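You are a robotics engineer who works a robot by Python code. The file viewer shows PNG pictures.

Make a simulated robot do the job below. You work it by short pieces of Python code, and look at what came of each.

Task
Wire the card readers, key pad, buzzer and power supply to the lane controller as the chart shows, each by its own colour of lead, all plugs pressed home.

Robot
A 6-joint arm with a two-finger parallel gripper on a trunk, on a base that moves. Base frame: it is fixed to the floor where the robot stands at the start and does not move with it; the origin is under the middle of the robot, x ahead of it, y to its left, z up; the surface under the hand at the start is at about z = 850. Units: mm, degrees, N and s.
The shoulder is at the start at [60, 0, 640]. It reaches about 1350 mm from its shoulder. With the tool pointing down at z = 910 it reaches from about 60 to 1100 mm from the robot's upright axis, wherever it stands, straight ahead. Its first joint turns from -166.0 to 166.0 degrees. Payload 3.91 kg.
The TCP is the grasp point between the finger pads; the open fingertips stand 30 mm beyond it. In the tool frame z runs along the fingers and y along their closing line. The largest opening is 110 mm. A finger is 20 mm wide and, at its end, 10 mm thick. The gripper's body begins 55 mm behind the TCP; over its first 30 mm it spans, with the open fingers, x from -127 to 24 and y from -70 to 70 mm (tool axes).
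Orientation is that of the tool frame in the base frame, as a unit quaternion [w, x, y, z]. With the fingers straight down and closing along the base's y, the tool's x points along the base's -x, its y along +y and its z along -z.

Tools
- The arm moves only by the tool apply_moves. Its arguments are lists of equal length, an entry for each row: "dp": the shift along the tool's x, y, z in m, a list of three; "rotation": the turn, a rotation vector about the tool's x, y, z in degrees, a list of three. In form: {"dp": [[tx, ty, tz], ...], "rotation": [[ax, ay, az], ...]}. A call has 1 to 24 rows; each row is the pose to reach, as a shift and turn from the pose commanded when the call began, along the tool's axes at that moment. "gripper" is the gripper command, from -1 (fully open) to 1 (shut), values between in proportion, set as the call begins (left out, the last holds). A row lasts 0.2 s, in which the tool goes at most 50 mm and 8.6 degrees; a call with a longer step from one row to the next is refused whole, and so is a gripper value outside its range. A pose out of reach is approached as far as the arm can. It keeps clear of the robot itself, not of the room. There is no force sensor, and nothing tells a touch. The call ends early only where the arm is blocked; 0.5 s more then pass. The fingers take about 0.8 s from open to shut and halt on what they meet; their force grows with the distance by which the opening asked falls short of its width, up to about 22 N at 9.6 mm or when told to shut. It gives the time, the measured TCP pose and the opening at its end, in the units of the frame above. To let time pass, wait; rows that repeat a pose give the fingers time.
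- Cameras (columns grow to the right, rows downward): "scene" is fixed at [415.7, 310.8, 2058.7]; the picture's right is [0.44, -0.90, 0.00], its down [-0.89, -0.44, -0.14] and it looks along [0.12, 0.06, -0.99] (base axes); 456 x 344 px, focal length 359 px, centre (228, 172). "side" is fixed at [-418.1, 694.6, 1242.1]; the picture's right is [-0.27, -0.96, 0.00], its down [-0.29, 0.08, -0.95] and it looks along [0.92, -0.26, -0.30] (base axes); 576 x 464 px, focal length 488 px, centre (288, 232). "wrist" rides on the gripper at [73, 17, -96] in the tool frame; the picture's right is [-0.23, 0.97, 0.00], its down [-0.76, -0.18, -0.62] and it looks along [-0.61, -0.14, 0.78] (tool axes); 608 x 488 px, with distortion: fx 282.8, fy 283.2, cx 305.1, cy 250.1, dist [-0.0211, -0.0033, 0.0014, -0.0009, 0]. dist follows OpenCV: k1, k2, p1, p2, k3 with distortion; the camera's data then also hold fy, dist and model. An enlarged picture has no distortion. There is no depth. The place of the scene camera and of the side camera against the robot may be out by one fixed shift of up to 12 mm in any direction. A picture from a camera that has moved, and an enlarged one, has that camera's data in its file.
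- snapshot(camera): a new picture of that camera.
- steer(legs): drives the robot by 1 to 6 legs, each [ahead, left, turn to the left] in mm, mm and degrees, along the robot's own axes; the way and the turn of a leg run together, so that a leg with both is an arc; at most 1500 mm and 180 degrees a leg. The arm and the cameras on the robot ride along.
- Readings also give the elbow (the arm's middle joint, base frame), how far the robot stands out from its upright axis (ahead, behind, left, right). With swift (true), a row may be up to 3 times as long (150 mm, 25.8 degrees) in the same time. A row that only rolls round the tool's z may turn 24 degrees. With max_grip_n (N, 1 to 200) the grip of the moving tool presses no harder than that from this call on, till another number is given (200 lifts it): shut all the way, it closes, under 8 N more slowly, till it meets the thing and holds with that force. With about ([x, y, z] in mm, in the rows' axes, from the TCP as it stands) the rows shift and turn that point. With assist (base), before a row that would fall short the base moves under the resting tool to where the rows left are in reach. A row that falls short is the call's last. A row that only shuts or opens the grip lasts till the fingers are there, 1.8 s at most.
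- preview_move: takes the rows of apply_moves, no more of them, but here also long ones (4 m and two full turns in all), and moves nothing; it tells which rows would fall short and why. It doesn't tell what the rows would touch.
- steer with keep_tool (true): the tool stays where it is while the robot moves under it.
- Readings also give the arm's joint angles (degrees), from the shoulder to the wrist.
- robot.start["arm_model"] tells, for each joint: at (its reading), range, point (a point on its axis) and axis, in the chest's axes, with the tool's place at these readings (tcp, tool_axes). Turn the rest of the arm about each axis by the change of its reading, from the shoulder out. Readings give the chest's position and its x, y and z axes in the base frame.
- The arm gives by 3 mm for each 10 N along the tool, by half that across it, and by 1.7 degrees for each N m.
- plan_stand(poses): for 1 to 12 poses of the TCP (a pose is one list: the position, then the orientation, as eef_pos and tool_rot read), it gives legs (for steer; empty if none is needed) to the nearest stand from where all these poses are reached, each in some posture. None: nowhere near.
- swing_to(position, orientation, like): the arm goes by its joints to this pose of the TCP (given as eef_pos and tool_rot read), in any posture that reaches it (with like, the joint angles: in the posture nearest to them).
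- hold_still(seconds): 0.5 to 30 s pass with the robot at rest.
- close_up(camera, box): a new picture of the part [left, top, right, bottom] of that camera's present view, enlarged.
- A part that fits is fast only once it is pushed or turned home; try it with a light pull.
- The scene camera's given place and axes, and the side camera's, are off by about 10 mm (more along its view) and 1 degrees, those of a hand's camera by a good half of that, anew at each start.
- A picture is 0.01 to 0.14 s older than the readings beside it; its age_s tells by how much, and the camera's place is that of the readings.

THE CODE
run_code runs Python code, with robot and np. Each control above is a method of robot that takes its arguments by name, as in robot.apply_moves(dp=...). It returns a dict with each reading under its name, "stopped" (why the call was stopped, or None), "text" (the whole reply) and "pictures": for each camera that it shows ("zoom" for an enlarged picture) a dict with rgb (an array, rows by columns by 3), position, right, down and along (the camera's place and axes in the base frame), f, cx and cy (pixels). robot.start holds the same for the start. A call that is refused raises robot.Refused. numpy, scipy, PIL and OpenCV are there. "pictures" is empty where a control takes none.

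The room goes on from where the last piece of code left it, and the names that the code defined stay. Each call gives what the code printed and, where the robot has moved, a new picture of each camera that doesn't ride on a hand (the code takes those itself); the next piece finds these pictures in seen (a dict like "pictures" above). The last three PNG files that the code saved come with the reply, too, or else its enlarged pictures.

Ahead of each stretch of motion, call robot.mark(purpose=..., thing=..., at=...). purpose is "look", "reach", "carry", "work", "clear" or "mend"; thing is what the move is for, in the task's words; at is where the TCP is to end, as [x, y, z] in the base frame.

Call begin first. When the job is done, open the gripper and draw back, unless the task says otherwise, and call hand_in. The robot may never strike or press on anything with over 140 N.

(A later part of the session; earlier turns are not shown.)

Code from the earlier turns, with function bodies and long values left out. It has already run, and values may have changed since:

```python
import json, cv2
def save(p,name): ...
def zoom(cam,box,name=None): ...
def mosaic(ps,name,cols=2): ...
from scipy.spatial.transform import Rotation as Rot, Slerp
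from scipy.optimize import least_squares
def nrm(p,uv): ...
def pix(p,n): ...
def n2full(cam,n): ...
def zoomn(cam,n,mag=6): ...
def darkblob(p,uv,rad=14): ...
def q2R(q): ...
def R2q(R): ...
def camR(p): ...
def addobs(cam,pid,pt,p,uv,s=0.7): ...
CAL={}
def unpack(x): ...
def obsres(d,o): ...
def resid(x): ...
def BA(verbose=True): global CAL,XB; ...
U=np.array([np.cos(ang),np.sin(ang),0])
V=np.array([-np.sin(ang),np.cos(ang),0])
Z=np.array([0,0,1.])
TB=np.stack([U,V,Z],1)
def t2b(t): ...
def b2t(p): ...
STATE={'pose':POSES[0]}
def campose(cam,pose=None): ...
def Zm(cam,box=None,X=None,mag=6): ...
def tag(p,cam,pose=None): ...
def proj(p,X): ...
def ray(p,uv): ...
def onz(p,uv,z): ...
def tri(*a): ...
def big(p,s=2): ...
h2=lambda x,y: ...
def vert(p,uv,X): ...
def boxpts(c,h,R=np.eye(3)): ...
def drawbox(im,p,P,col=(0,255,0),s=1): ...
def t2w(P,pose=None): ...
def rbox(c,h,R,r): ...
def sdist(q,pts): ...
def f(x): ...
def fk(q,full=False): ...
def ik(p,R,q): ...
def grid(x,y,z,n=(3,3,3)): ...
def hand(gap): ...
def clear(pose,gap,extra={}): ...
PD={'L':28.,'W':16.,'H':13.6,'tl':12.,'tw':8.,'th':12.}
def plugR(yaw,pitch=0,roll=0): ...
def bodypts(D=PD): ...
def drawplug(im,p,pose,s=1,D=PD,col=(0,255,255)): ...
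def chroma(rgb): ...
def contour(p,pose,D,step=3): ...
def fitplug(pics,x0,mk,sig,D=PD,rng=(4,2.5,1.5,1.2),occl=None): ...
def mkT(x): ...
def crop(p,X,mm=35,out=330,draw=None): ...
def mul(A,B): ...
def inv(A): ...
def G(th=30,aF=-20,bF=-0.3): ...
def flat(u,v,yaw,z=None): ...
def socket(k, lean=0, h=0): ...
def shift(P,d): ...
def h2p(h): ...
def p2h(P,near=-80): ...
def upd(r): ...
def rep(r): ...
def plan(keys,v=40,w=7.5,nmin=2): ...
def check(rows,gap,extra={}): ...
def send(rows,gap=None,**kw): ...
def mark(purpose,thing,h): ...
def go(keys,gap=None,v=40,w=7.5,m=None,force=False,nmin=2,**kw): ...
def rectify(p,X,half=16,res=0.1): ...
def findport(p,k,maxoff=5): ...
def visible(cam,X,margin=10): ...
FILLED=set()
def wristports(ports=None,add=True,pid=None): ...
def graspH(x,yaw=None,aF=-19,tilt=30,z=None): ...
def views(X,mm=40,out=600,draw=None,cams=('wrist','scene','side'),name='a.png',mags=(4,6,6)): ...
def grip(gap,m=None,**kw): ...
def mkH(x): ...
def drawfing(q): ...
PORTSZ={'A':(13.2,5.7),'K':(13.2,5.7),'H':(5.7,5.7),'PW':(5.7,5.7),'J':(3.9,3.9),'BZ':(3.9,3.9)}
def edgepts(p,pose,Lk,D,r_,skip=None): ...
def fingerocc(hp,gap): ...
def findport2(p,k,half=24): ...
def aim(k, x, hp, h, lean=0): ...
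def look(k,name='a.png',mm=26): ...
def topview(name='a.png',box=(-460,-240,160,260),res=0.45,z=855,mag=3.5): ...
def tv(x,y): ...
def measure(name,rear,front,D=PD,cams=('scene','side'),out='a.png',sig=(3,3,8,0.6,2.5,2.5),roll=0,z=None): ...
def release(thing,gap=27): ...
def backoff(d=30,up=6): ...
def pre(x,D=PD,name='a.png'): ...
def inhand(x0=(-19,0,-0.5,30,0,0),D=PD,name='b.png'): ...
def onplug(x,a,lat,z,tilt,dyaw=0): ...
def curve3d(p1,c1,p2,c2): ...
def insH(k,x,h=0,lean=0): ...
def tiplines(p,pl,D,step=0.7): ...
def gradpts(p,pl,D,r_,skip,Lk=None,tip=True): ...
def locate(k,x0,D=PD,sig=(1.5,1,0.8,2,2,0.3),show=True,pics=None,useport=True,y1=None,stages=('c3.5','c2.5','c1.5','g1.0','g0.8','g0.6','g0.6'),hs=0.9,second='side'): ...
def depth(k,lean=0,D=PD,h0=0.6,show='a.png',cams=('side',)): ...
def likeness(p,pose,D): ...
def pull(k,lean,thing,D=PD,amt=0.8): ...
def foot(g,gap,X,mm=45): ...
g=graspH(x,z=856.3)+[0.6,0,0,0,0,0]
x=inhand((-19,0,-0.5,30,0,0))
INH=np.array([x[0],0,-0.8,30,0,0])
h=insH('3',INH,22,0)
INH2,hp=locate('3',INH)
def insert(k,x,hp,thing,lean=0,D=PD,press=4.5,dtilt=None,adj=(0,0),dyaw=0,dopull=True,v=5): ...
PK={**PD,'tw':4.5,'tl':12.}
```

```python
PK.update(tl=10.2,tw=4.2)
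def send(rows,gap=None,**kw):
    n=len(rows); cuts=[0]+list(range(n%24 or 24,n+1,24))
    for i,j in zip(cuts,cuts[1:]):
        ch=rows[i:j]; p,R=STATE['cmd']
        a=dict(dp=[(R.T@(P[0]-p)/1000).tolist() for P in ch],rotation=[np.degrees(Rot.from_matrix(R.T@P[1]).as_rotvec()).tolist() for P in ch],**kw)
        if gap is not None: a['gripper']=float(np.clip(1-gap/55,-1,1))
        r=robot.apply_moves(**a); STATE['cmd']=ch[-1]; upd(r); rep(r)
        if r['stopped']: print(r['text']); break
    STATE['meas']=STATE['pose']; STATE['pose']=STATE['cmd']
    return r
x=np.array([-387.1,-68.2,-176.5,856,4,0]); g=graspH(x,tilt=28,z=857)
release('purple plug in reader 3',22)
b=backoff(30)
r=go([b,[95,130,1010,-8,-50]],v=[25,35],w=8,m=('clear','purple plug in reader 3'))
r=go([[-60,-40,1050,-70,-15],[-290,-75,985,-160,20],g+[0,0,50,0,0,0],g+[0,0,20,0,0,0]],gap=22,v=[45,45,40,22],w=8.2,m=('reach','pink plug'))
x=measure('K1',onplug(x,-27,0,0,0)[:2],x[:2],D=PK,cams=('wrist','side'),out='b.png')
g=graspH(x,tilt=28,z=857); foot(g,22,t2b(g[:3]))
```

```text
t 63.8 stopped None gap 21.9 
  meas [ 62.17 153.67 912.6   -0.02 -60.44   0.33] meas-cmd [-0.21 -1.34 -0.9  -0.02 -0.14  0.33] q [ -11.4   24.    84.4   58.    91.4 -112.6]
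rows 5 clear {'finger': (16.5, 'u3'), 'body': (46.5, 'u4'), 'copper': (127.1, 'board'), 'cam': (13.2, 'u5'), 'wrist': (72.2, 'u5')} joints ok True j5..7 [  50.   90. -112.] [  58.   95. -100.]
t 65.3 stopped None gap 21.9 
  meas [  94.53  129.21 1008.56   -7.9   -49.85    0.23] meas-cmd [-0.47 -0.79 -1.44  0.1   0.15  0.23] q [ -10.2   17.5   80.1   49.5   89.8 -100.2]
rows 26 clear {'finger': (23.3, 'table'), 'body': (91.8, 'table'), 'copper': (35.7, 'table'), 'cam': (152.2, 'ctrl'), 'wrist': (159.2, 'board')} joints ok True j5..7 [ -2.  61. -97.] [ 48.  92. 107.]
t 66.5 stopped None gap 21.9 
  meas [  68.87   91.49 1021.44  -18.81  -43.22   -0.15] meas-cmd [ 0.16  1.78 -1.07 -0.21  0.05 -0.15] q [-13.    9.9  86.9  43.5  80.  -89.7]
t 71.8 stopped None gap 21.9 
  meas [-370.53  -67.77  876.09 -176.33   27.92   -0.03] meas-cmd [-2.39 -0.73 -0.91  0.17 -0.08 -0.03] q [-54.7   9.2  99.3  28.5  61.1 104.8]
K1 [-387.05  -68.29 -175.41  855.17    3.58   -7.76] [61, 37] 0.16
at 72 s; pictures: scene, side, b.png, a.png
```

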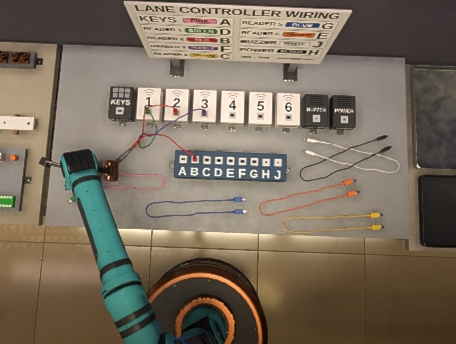

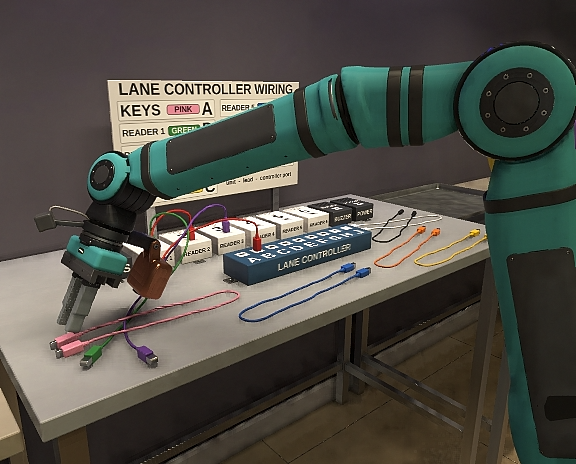

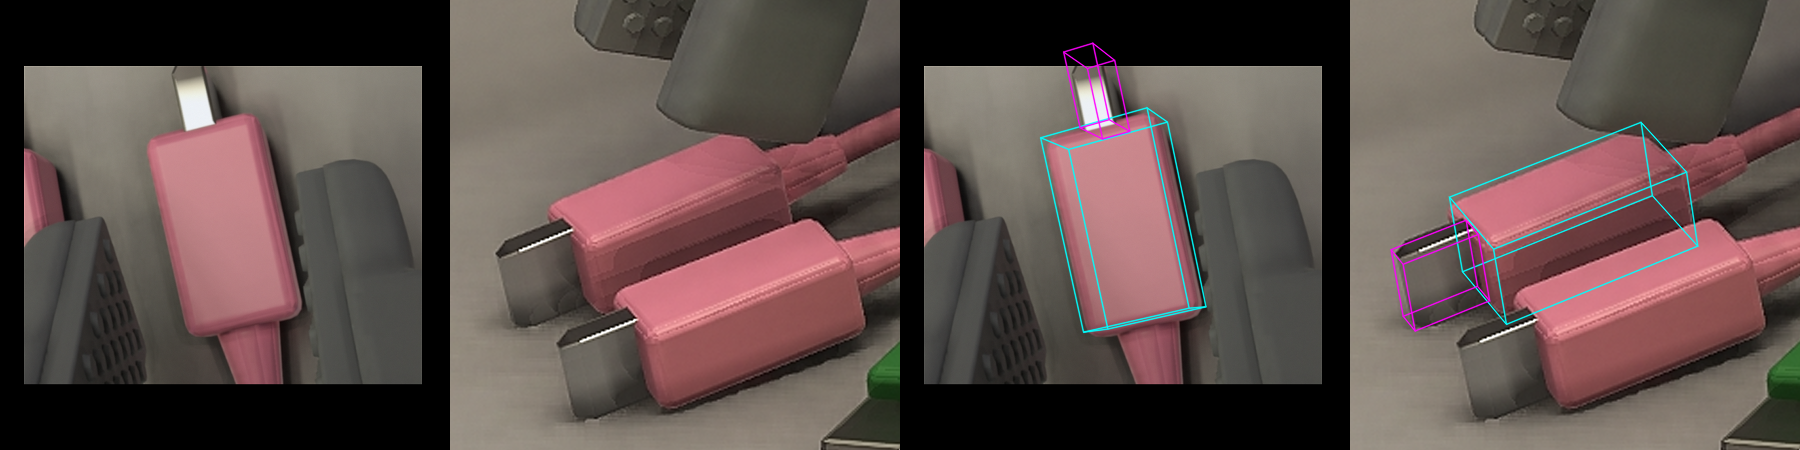

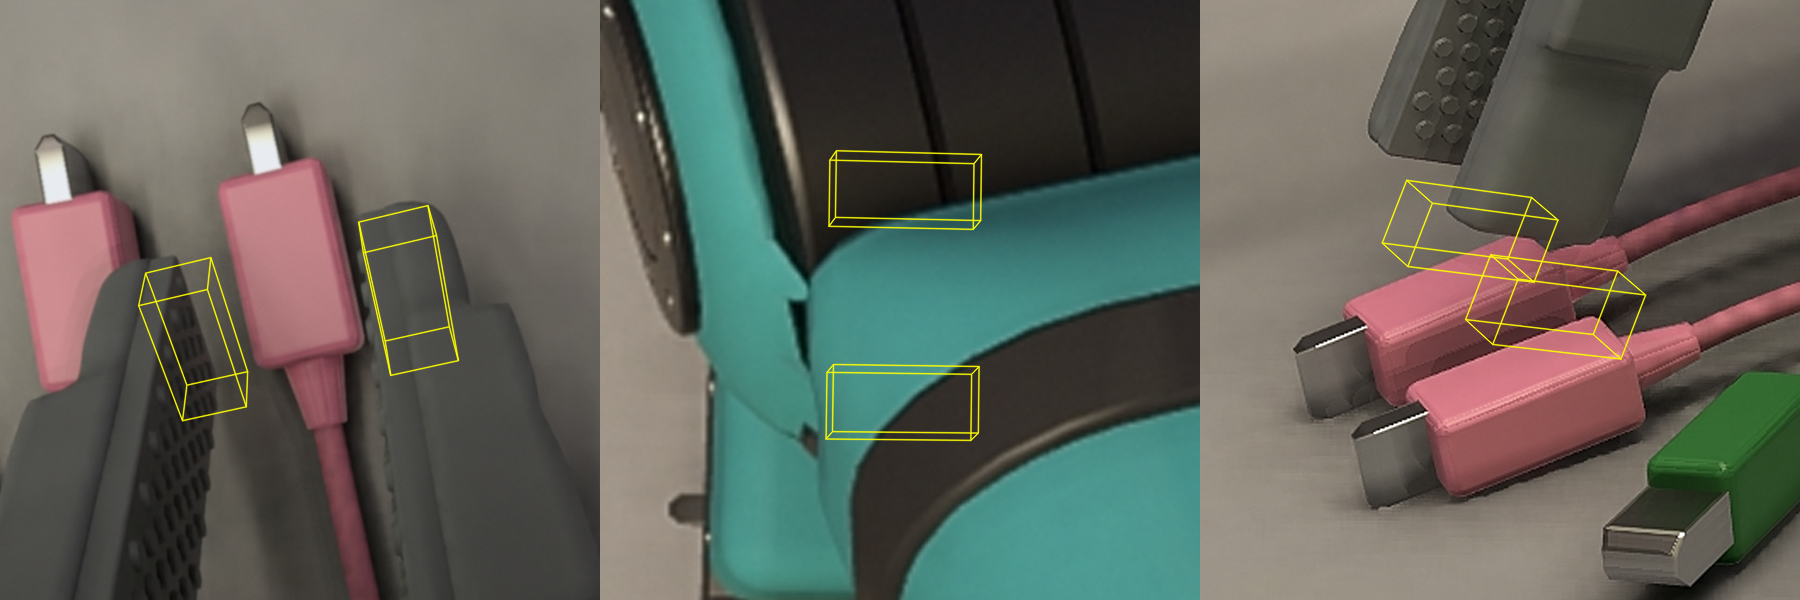

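```python
g=graspH(x,tilt=28,z=857,yaw=-176.5)
r=go([g],gap=22,v=12,m=('reach','pink plug'))
r=grip(0)
x=inhand((-19,0,-0.5,32,0,0),D=PK); INH=np.array([x[0],0,-0.5,32,0,0])
h=insH('K',INH,19,180); h[2]+=1.5
r=go([g+[0,0,45,0,-3,0],[-310,15,985,-178,0],[-238,120,975,-180,-42],h+[0,0,12,0,2,0],h],v=[25,38,35,25,12],m=('carry','pink plug to key pad'))
save(Zm('side',X=t2b([-200,20,900]),mag=2.0),'c.png')
INH2,hp=locate('K',INH,D=PK)
```

```text
rows 3 clear {'finger': (3.3, 'table'), 'body': (71.8, 'table'), 'copper': (15.7, 'table'), 'cam': (159.2, 'table'), 'wrist': (144.8, 'table')} joints ok True j5..7 [ 29.  60. 104.] [ 29.  61. 105.]
t 72.8 stopped None gap 21.9 
  meas [-369.19  -67.5   857.09 -176.33   27.92   -0.03] meas-cmd [-1.08 -0.73  0.09  0.17 -0.08 -0.03] q [-54.6   9.7 100.8  29.1  59.5 103.6]
t 73.4 stopped None gap 15.1 
  meas [-369.58  -66.81  857.62 -176.52   28.03    0.08] meas-cmd [-1.47 -0.03  0.62 -0.02  0.03  0.08] q [-54.7   9.8 100.8  29.1  59.5 103.6]
inhand [-18.34   0.9   -3.65  31.99  -4.78  -0.2 ] [51] 1.14
rows 16 clear {'finger': (16.5, 'table'), 'body': (78.0, 'uK'), 'copper': (29.7, 'table'), 'cam': (78.7, 'table'), 'wrist': (138.1, 'table')} joints ok True j5..7 [-51.  61. 105.] [ 28. 112. 119.]
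t 77.1 stopped None gap 15.0 
  meas [-219.04  155.88  933.09 -180.18  -57.98    0.08] meas-cmd [ 0.54  0.72  0.36 -0.18  0.02  0.08] q [-56.5  36.6  60.8 -50.8 111.9 115.1]
port in wrist [ 4.26 -0.53 13.5   5.87]
n [48, 52] inhand [-18.79  -0.18  -2.21  34.86   0.7   -1.79] true-cmd [ 1.35 -0.04 -1.89  0.07  0.04  0.14]
tip-socket [ 1.07 -0.25  7.88] axis lean uv deg [ 2.82 -0.78] b dir -178.25
at 77 s; pictures: scene, side, b.png, c.png, a.png
```

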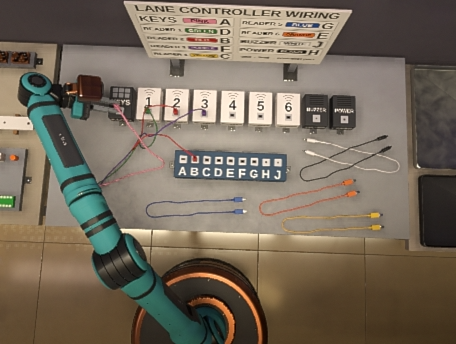

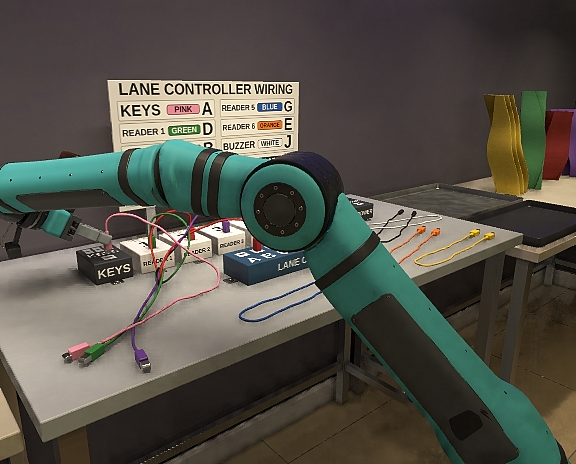

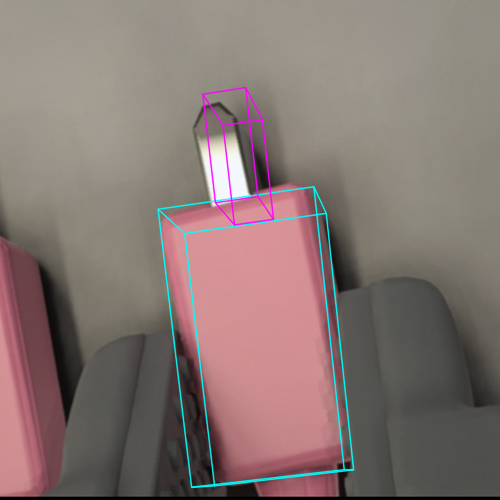

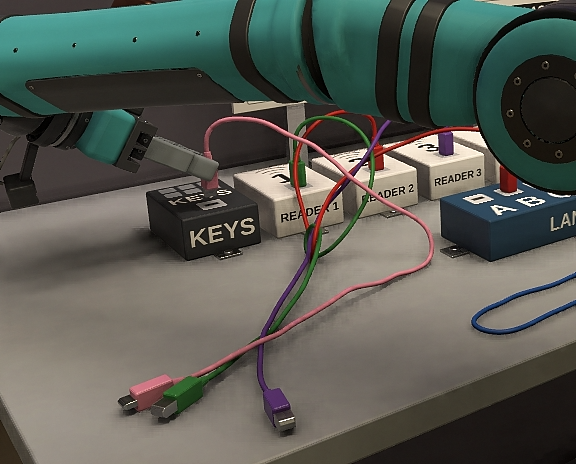

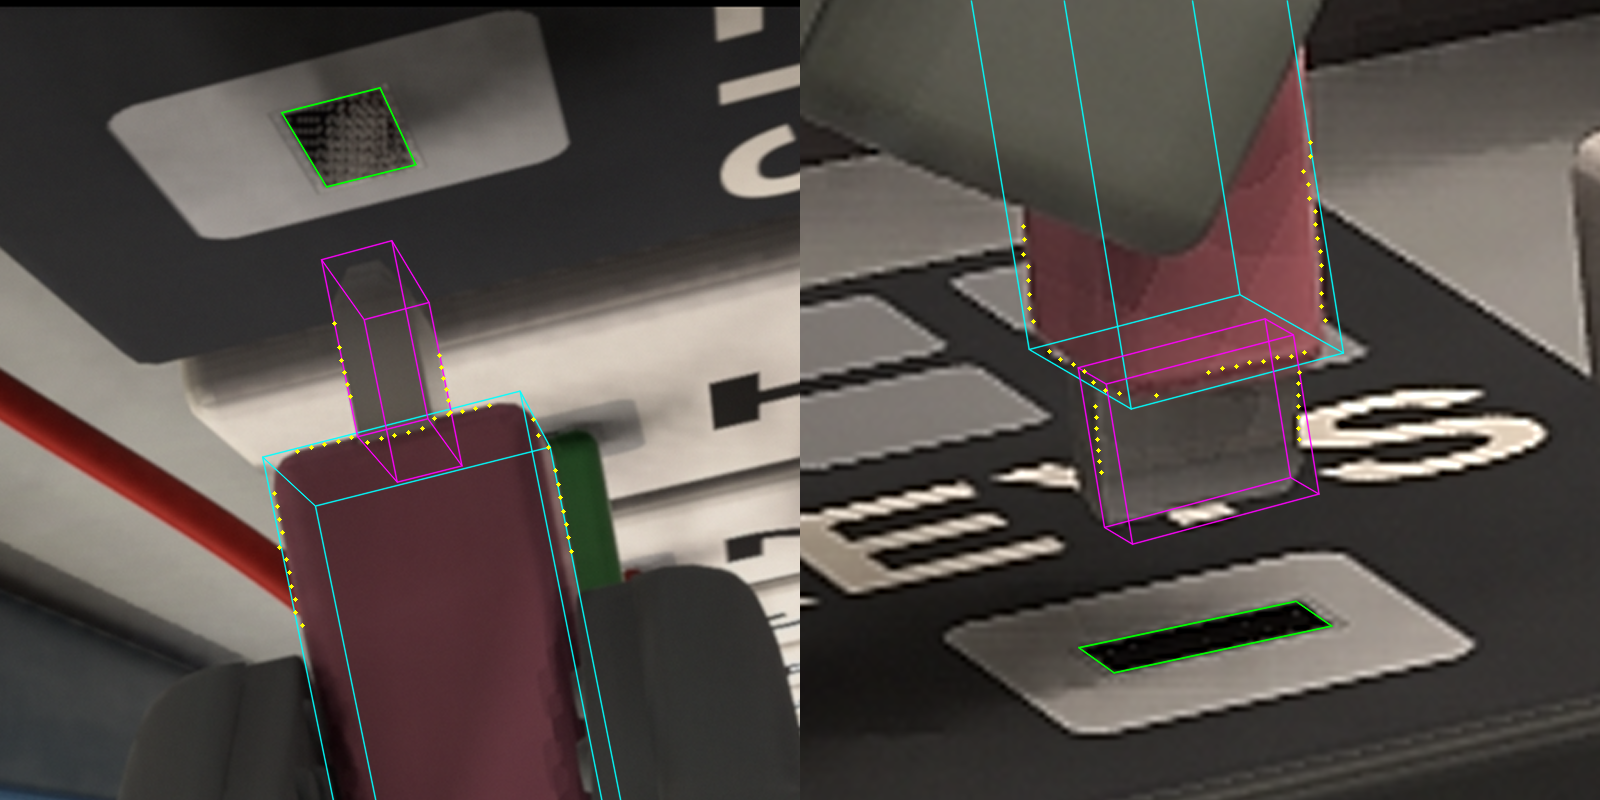

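```python
PK.update(tl=9.3,t0=2.0,t1=2.2)
_tl=tiplines
def tiplines(p,pl,D,step=0.7):
    P,N=_tl(p,pl,D,step); mode=STATE.get('tipmode')
    if p['cam']!='wrist' and mode:
        m={'R':N[:,0]>0,'L':N[:,0]<0,'none':N[:,0]>9}[mode]; return P[m],N[m]
    return P,N
STATE['tipmode']='R'
INH2,hp=locate('K',INH,D=PK,pics=STATE['pics'])
q=crop(STATE['pics'][1],CAL['P']['K']+14*Z,20,900); q['rgb']=(255*(q['rgb']/255.)**0.55).astype(np.uint8); save(q,'b.png')
```

```text
port in wrist [ 4.26 -0.53 13.5   5.87]
n [51, 46] inhand [-18.95  -0.22  -1.8   33.49   0.79  -1.79] true-cmd [ 1.22 -0.03 -1.6   0.1   0.09  0.21]
tip-socket [ 0.62 -0.26  8.95] axis lean uv deg [ 1.41 -0.9 ] b dir -178.28
at 77 s; pictures: a.png, b.png
```

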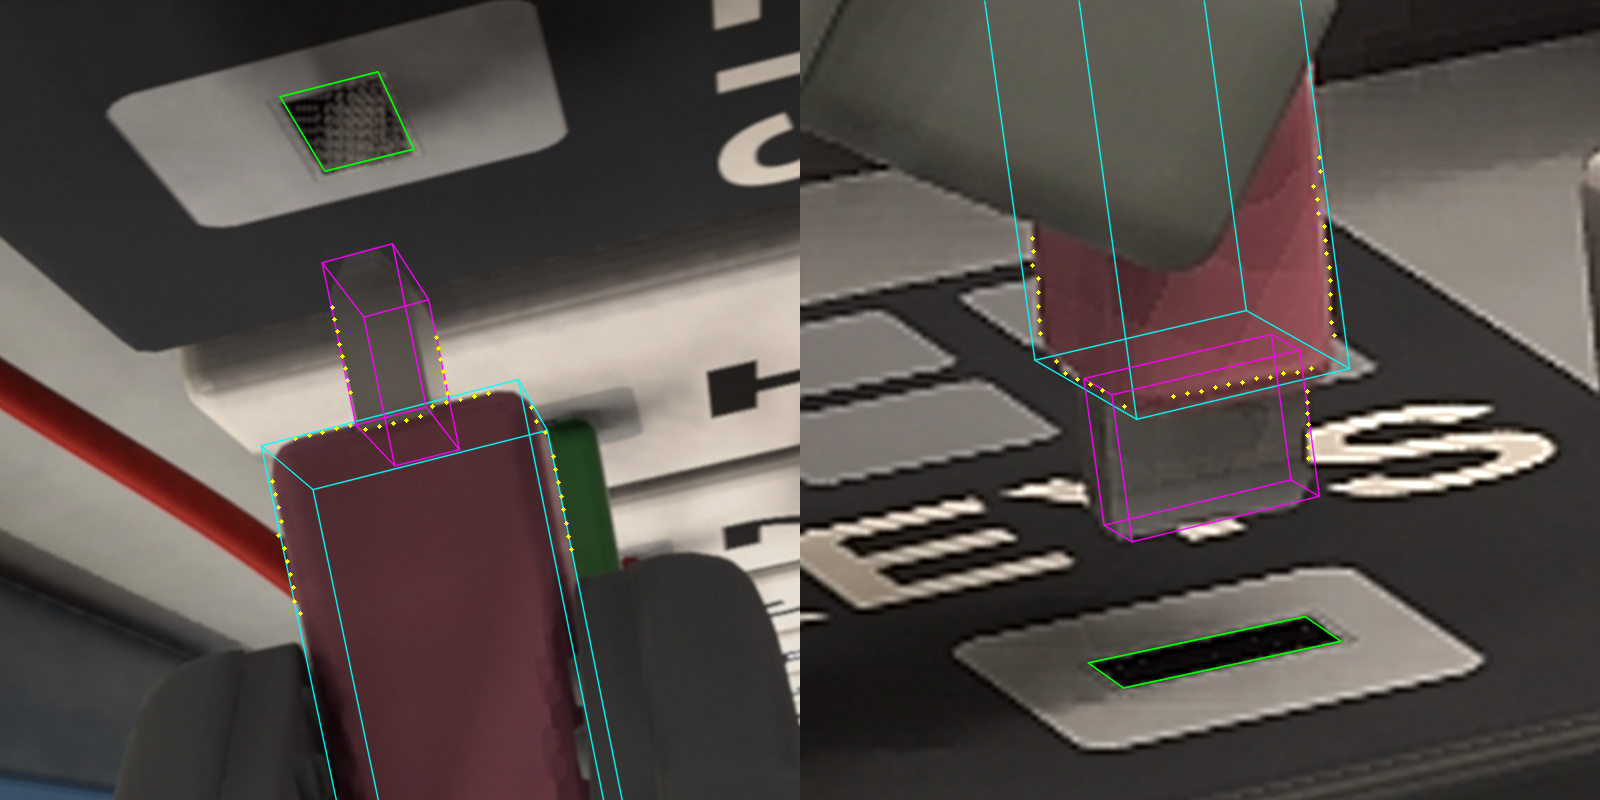

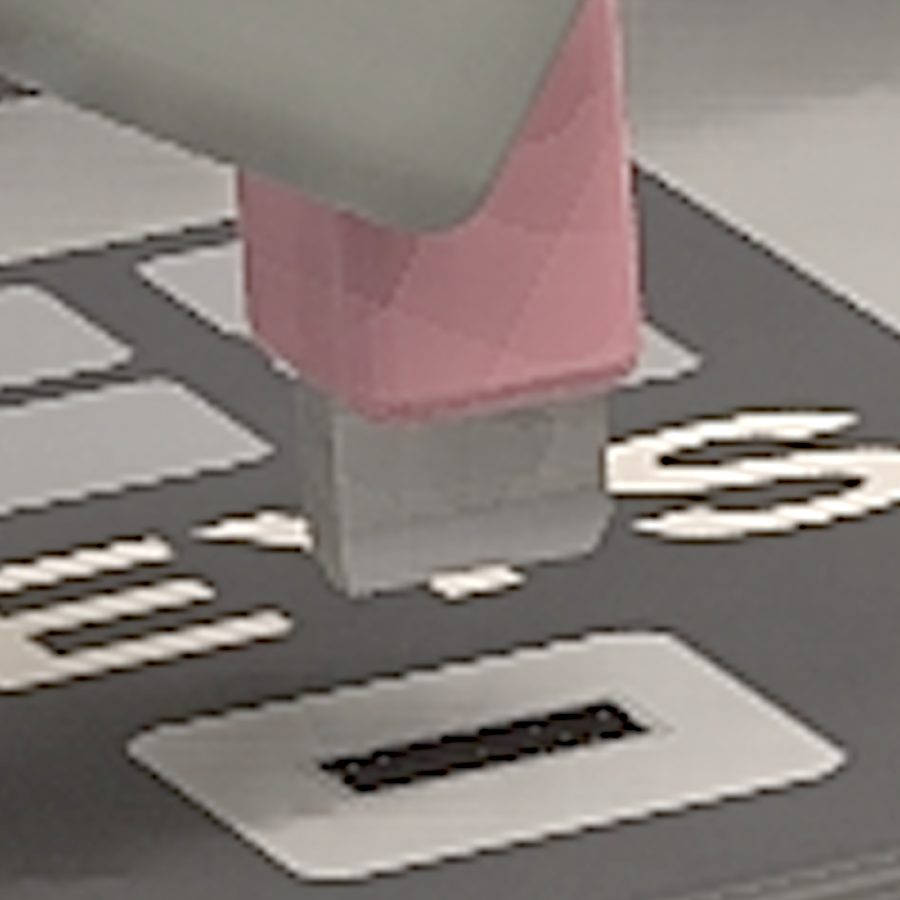

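```python
def locate(k,x0,D=PD,sig=(1.5,1,1.0,2.5,1.5,0.2),show=True,pics=None,useport=True,y1=None,stages=('c3.5','c2.5','c1.5','g1.0','g0.8','g0.6','g0.6'),hs=0.9,second='side',gamma=0.7):
    hp0=STATE['cmd']; STATE['pose']=hp0; X=mul(hp0,mkH(x0))[0]
    pw,pd_,pk=pics or (Zm('wrist',X=X-1*Z,mag=4.5),Zm(second,X=X),Zm('wrist',X=CAL['P'][k],mag=6))
    for p in (pw,pk): p['pose']=hp0
    if useport:
        b,_=findport2(pk,k); uvp=proj(pk,CAL['P'][k]+b[0]*U+b[1]*V); print('port in wrist',np.round(b,2))
    def HP_(y): return hp0[0]+y[6:9],hp0[1]@Rot.from_rotvec(np.radians(y[9:12])).as_matrix()
    y0=np.r_[x0,np.zeros(14)]; y=y0.copy()
    if y1 is not None: y[:len(y1)]=y1
    sg=np.r_[sig,[hs]*3,[0.2]*3,[0.25]*8]
    Lw=likeness(pw,mul(hp0,mkH(x0)),D); Ld=likeness(pd_,mul(hp0,mkH(x0)),D)
    for st in stages:
        r_=float(st[1:]); hp=HP_(y); pl=mul(hp,mkH(y[:6])); pw['pose']=hp; sk=fingerocc(hp,D['W'])
        if st[0]=='c': M=[(pw,)+edgepts(pw,pl,Lw,D,min(r_,2),sk),(pd_,)+edgepts(pd_,pl,Ld,D,r_,sk)]
        else: M=[(pw,)+gradpts(pw,pl,D,r_,sk,Lw),(pd_,)+gradpts(pd_,pl,D,r_,sk,Ld)]
        def f(y):
            hp=HP_(y); pl=mul(hp,mkH(y[:6])); pw['pose']=pk['pose']=hp; r=[]
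            for i,(p,P,N,Q,sc) in enumerate(M):
                if not len(P): continue
                e=y[12+4*i:16+4*i]; side_=(P[:,0]<-1.6)&(P[:,0]>-D['L']+1.6)
                dil=np.where(P[:,0]>0.5,e[1],np.where(side_,e[0]+(e[3]*(P[:,0]+5)/10 if i==0 else 0),e[2]*0.5))
                r.append((((proj(p,t2w(P,pl))-Q)*N).sum(1)+dil*sc)/(0.5+0.15*sc))
            if useport: r.append((proj(pk,CAL['P'][k])-uvp)/1.0)
            return np.concatenate(r+[(y-y0)/sg])
        s=least_squares(f,y,loss='soft_l1'); y=s.x
    f(y); hp=HP_(y); pl=mul(hp,mkH(y[:6])); tip=t2w([D['tl'],0,0],pl); STATE['y']=y
    print('n',[len(m[1]) for m in M],'inhand',np.round(y[:6],2),'true-cmd',np.round(p2h(hp)-p2h(hp0),2),'dil',np.round(y[12:],2))
    print('tip-socket',np.round(TB.T@(tip-CAL['P'][k]),2),'axis lean uv deg',np.round(np.degrees(TB.T@pl[1][:,0])[:2],2),'b dir',np.round(np.degrees(np.arctan2(*(TB.T@pl[1][:,2])[[1,0]])),2))
    if show:
        qs=[]
        for p,m in zip((pw,pd_),M):
            q=crop(p,tip+7*Z,24,800); q['rgb']=(255*(q['rgb']/255.)**gamma).astype(np.uint8); drawplug(q['rgb'],q,pl,D=D); a,b_=PORTSZ.get(k,(13,9))
            drawbox(q['rgb'],q,boxpts(CAL['P'][k],np.array([a/2,b_/2,0]),TB),(0,255,0))
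            for Q in m[3]: cv2.circle(q['rgb'],tuple(np.round(pix(q,nrm(p,Q))).astype(int)),2,(255,255,0),-1)
            qs.append(q)
        mosaic(qs,'a.png',2); STATE['qs']=qs
    STATE['pics']=(pw,pd_,pk)
    return y[:6],hp
STATE['tipmode']=None
INH2,hp=locate('K',INH+[0,0,0,-1,0,0],D=PK,pics=STATE['pics'])
```

```text
port in wrist [ 4.26 -0.53 13.5   5.87]
n [42, 50] inhand [-18.87  -0.87  -0.66  32.64   3.84  -0.01] true-cmd [ 0.4   0.02 -1.66  0.05 -0.02  0.05] dil [ 0.32 -0.32  0.56 -0.01  0.   -0.27  0.14  0.  ]
tip-socket [ 0.57 -1.    9.06] axis lean uv deg [ 0.67 -3.86] b dir -179.98
at 77 s; pictures: a.png
```

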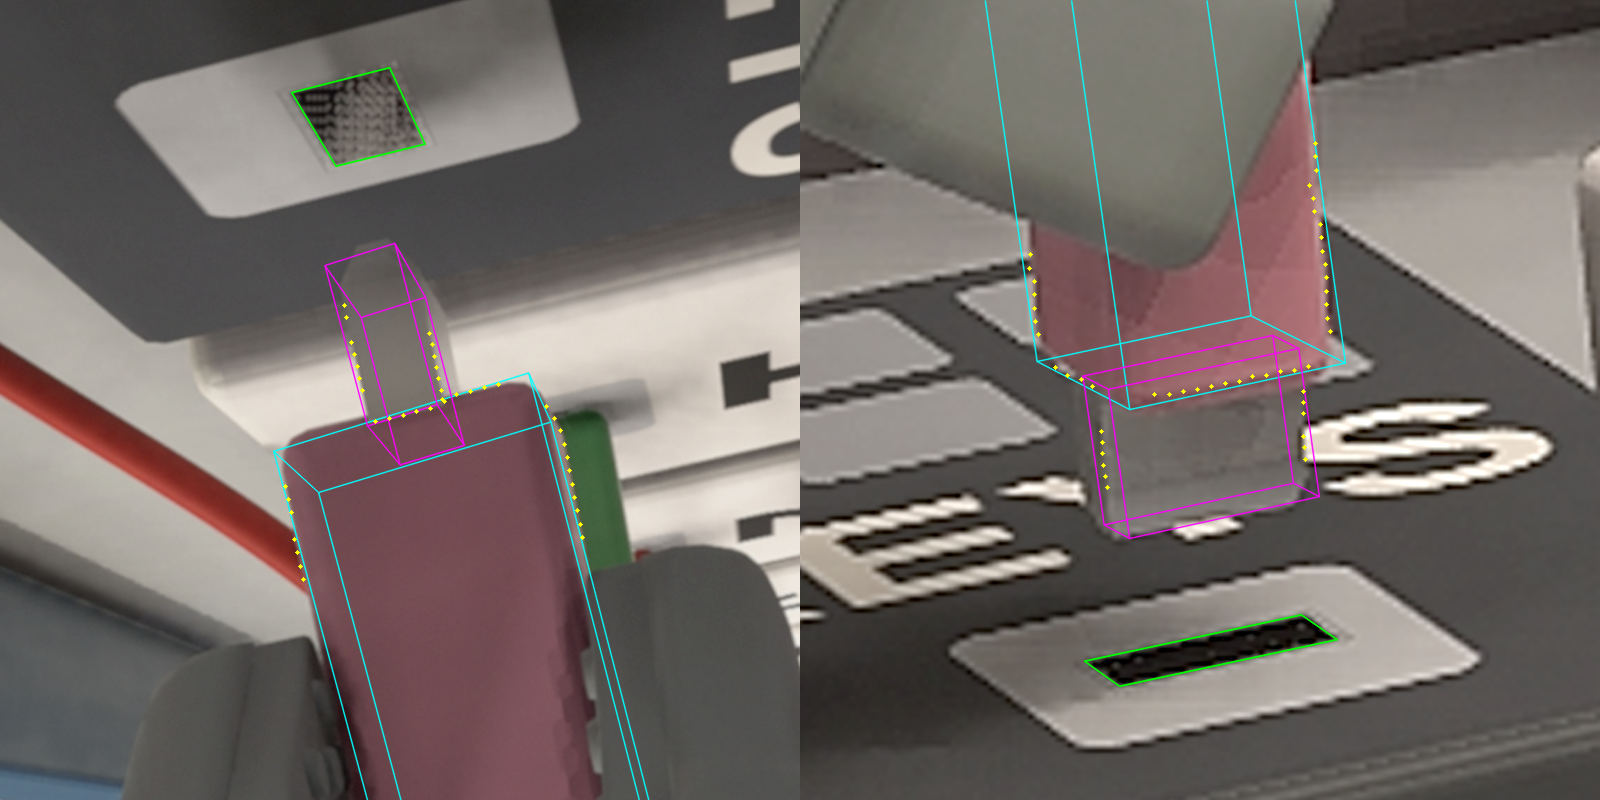

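```python
SIG=(1.5,0.12,1.0,2.5,0.1,0.1)
STATE['tipmode']='R'
INH2,hp=locate('K',INH+[0,0,0,-1,0,0],D=PK,sig=SIG,pics=STATE['pics'],y1=[-18.9,0,-1.2,31,0,0,0.6,0,-1.6],stages=('g0.9','g0.7','g0.6','g0.6'))
```

```text
port in wrist [ 4.26 -0.53 13.5   5.87]
n [50, 28] inhand [-19.17   0.06  -0.39  30.64   0.05  -0.01] true-cmd [-0.25  0.12 -1.35  0.07  0.08  0.07] dil [ 0.29  0.2   0.53 -0.02  0.3  -0.   -0.41  0.  ]
tip-socket [-0.86  0.01  9.03] axis lean uv deg [-1.45 -0.09] b dir -179.97
at 77 s; pictures: a.png
```

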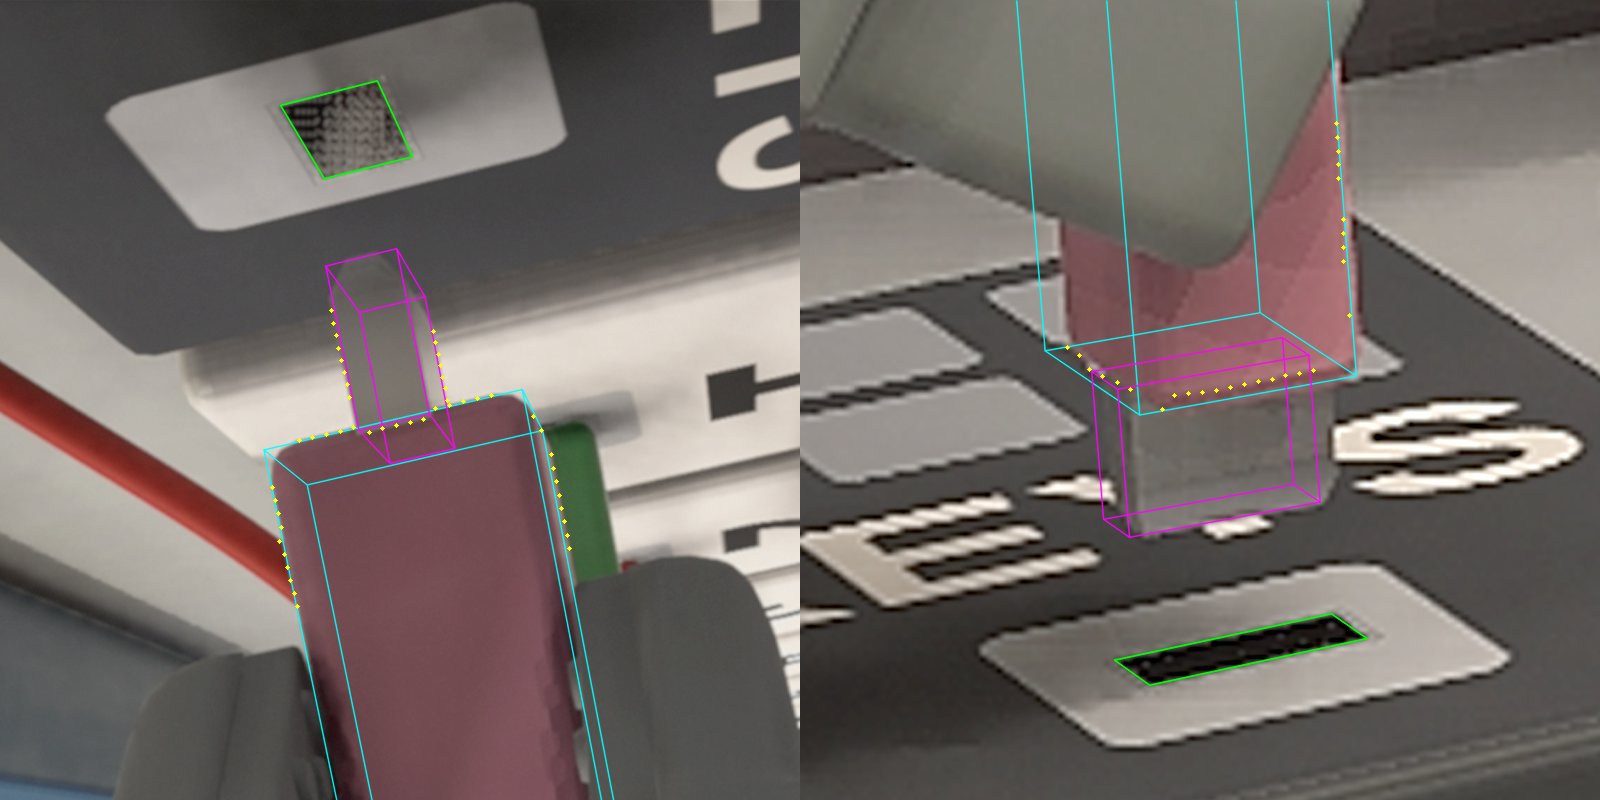

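```python
STATE['tipmode']='R'
INH2,hp=locate('K',INH+[0,0,0,-1,0,0],D=PK,sig=SIG,pics=STATE['pics'],y1=[-19.1,0,-0.9,30.6,0,0,0.15,0.1,-1.4],stages=('g1.1','g0.8','g0.6','g0.6'))
```

```text
port in wrist [ 4.26 -0.53 13.5   5.87]
n [50, 28] inhand [-19.14   0.06  -0.52  31.01   0.05  -0.01] true-cmd [-0.29  0.12 -1.34  0.05  0.08  0.05] dil [ 0.29  0.2   0.51 -0.02  0.49 -0.1  -0.36  0.  ]
tip-socket [-0.85  0.02  9.07] axis lean uv deg [-1.06 -0.07] b dir -179.98
at 77 s; pictures: a.png
```

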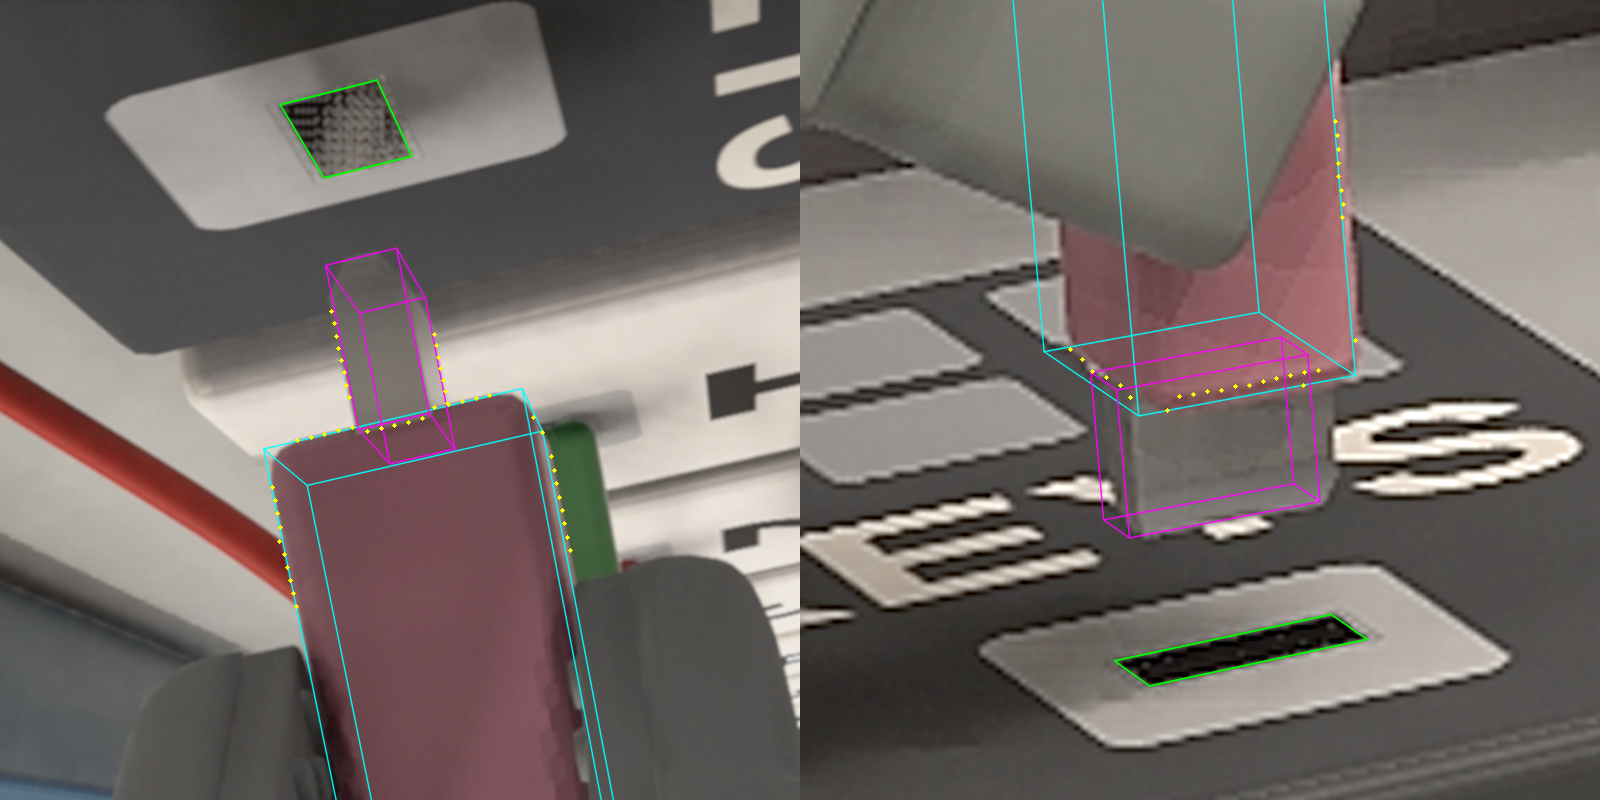

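```python
STATE['tipmode']=None
d=insert('K',INH2,hp,'pink plug into key pad',lean=180,D=PK,dtilt=-1.3,adj=(-0.8,0),dopull=False)
topview('c.png')
```

```text
dtilt -1.3 k0 [-220.18  155.14  914.38 -180.    -59.3    -0.  ]
rows 7 clear {'finger': (7.3, 'uK'), 'body': (60.5, 'uK'), 'copper': (130.7, 'uK'), 'cam': (51.9, 'table'), 'wrist': (111.1, 'table')} joints ok True j5..7 [-52. 111. 115.] [-51. 112. 116.]
t 78.7 stopped None gap 15.0 
  meas [-219.61  155.04  916.05 -180.12  -59.88   -0.03] meas-cmd [ 0.57 -0.1   6.17 -0.12 -0.58 -0.03] q [-56.7  37.3  62.4 -52.  111.6 116.4]
K gap,du,dv,tilts [ 0.27 -0.05  0.    1.82  0.39 -0.22] n [32]
at 79 s; pictures: scene, side, b.png, c.png
```

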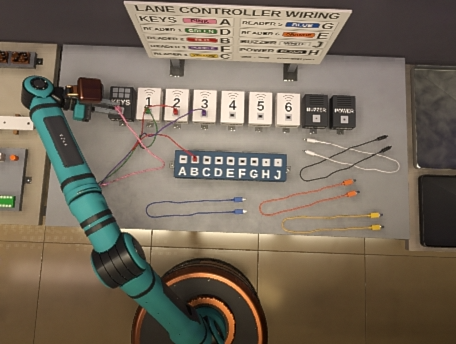

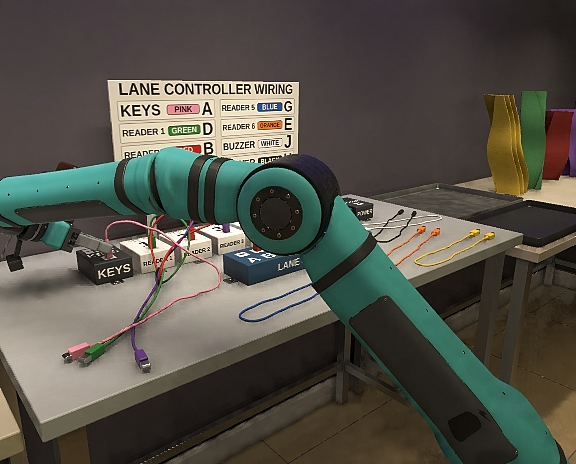

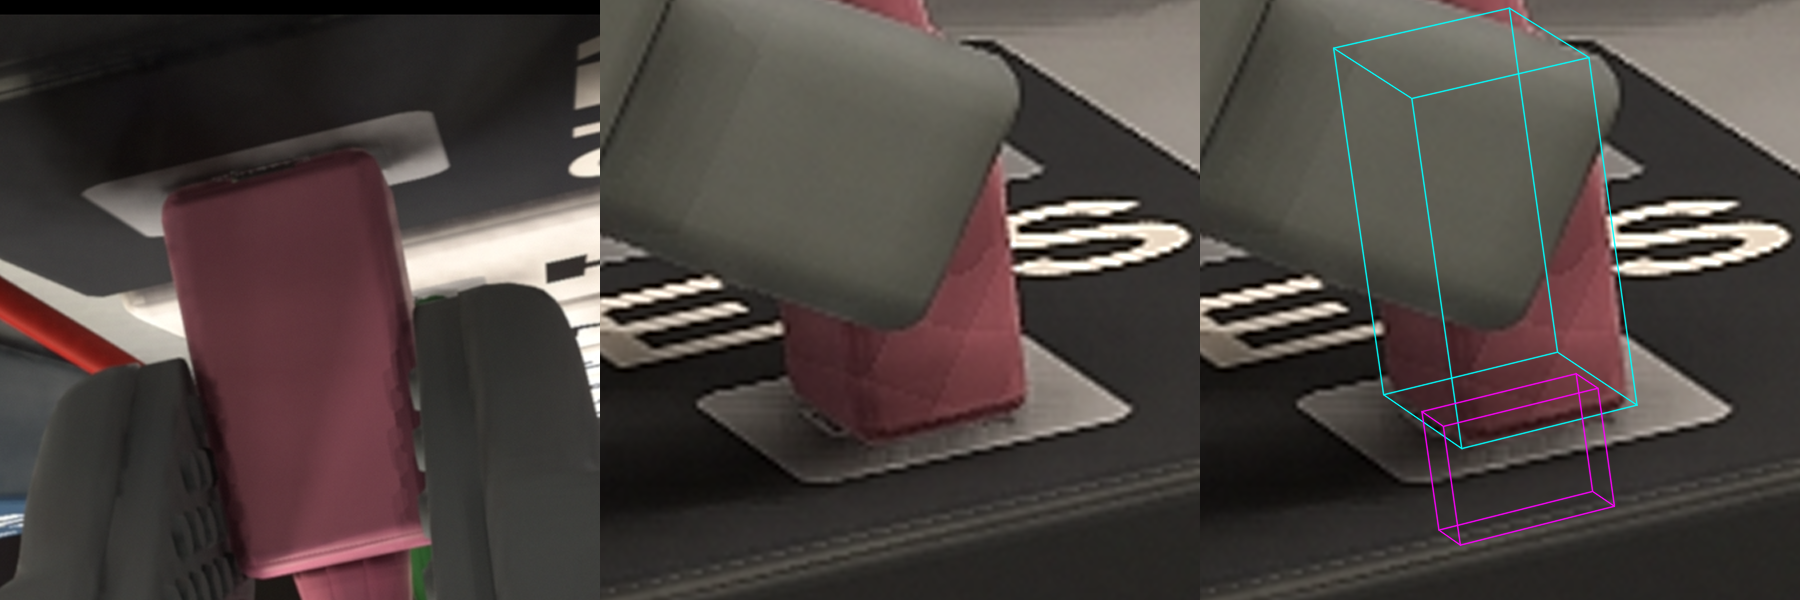

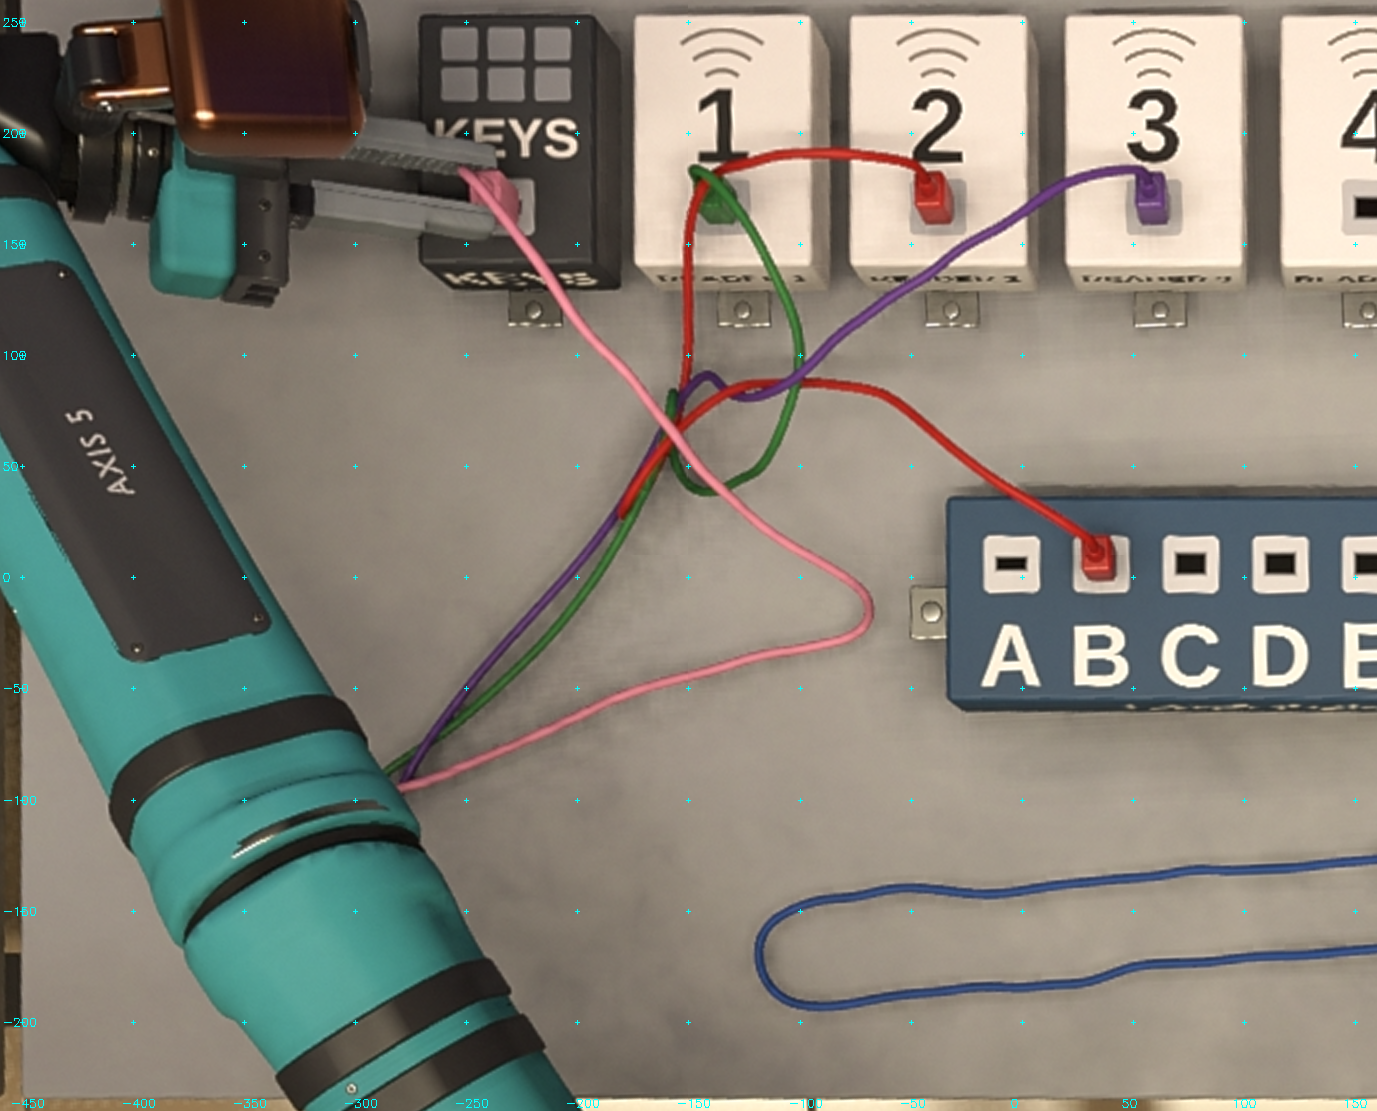

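```python
d=pull('K',180,'pink plug',PK); FILLED.add('K')
x=measure('K2',(-358,-118),(-383,-128),D=PK,cams=('side',),out='c.png',sig=(8,8,10,0.3,1,1))
save(Zm('side',X=t2b([-350,-130,856])),'b.png')
```

```text
rows 3 clear {'finger': (8.7, 'uK'), 'body': (61.4, 'uK'), 'copper': (132.2, 'uK'), 'cam': (53.3, 'table'), 'wrist': (112.5, 'table')} joints ok True j5..7 [-52. 111. 116.] [-51. 112. 116.]
t 79.5 stopped None gap 15.0 
  meas [-219.43  155.1   916.08 -179.89  -59.73    0.06] meas-cmd [ 0.75 -0.04  0.9   0.11 -0.43  0.06] q [-56.7  37.1  62.5 -51.8 111.5 116.3]
K gap,du,dv,tilts [-0.22 -0.1   0.01 -0.1   1.18  0.05] n [39]
K2 [-376.91 -123.56 -117.46  855.5    -0.85    0.15] [25] 0.91
at 80 s; pictures: scene, side, a.png, c.png, b.png
```

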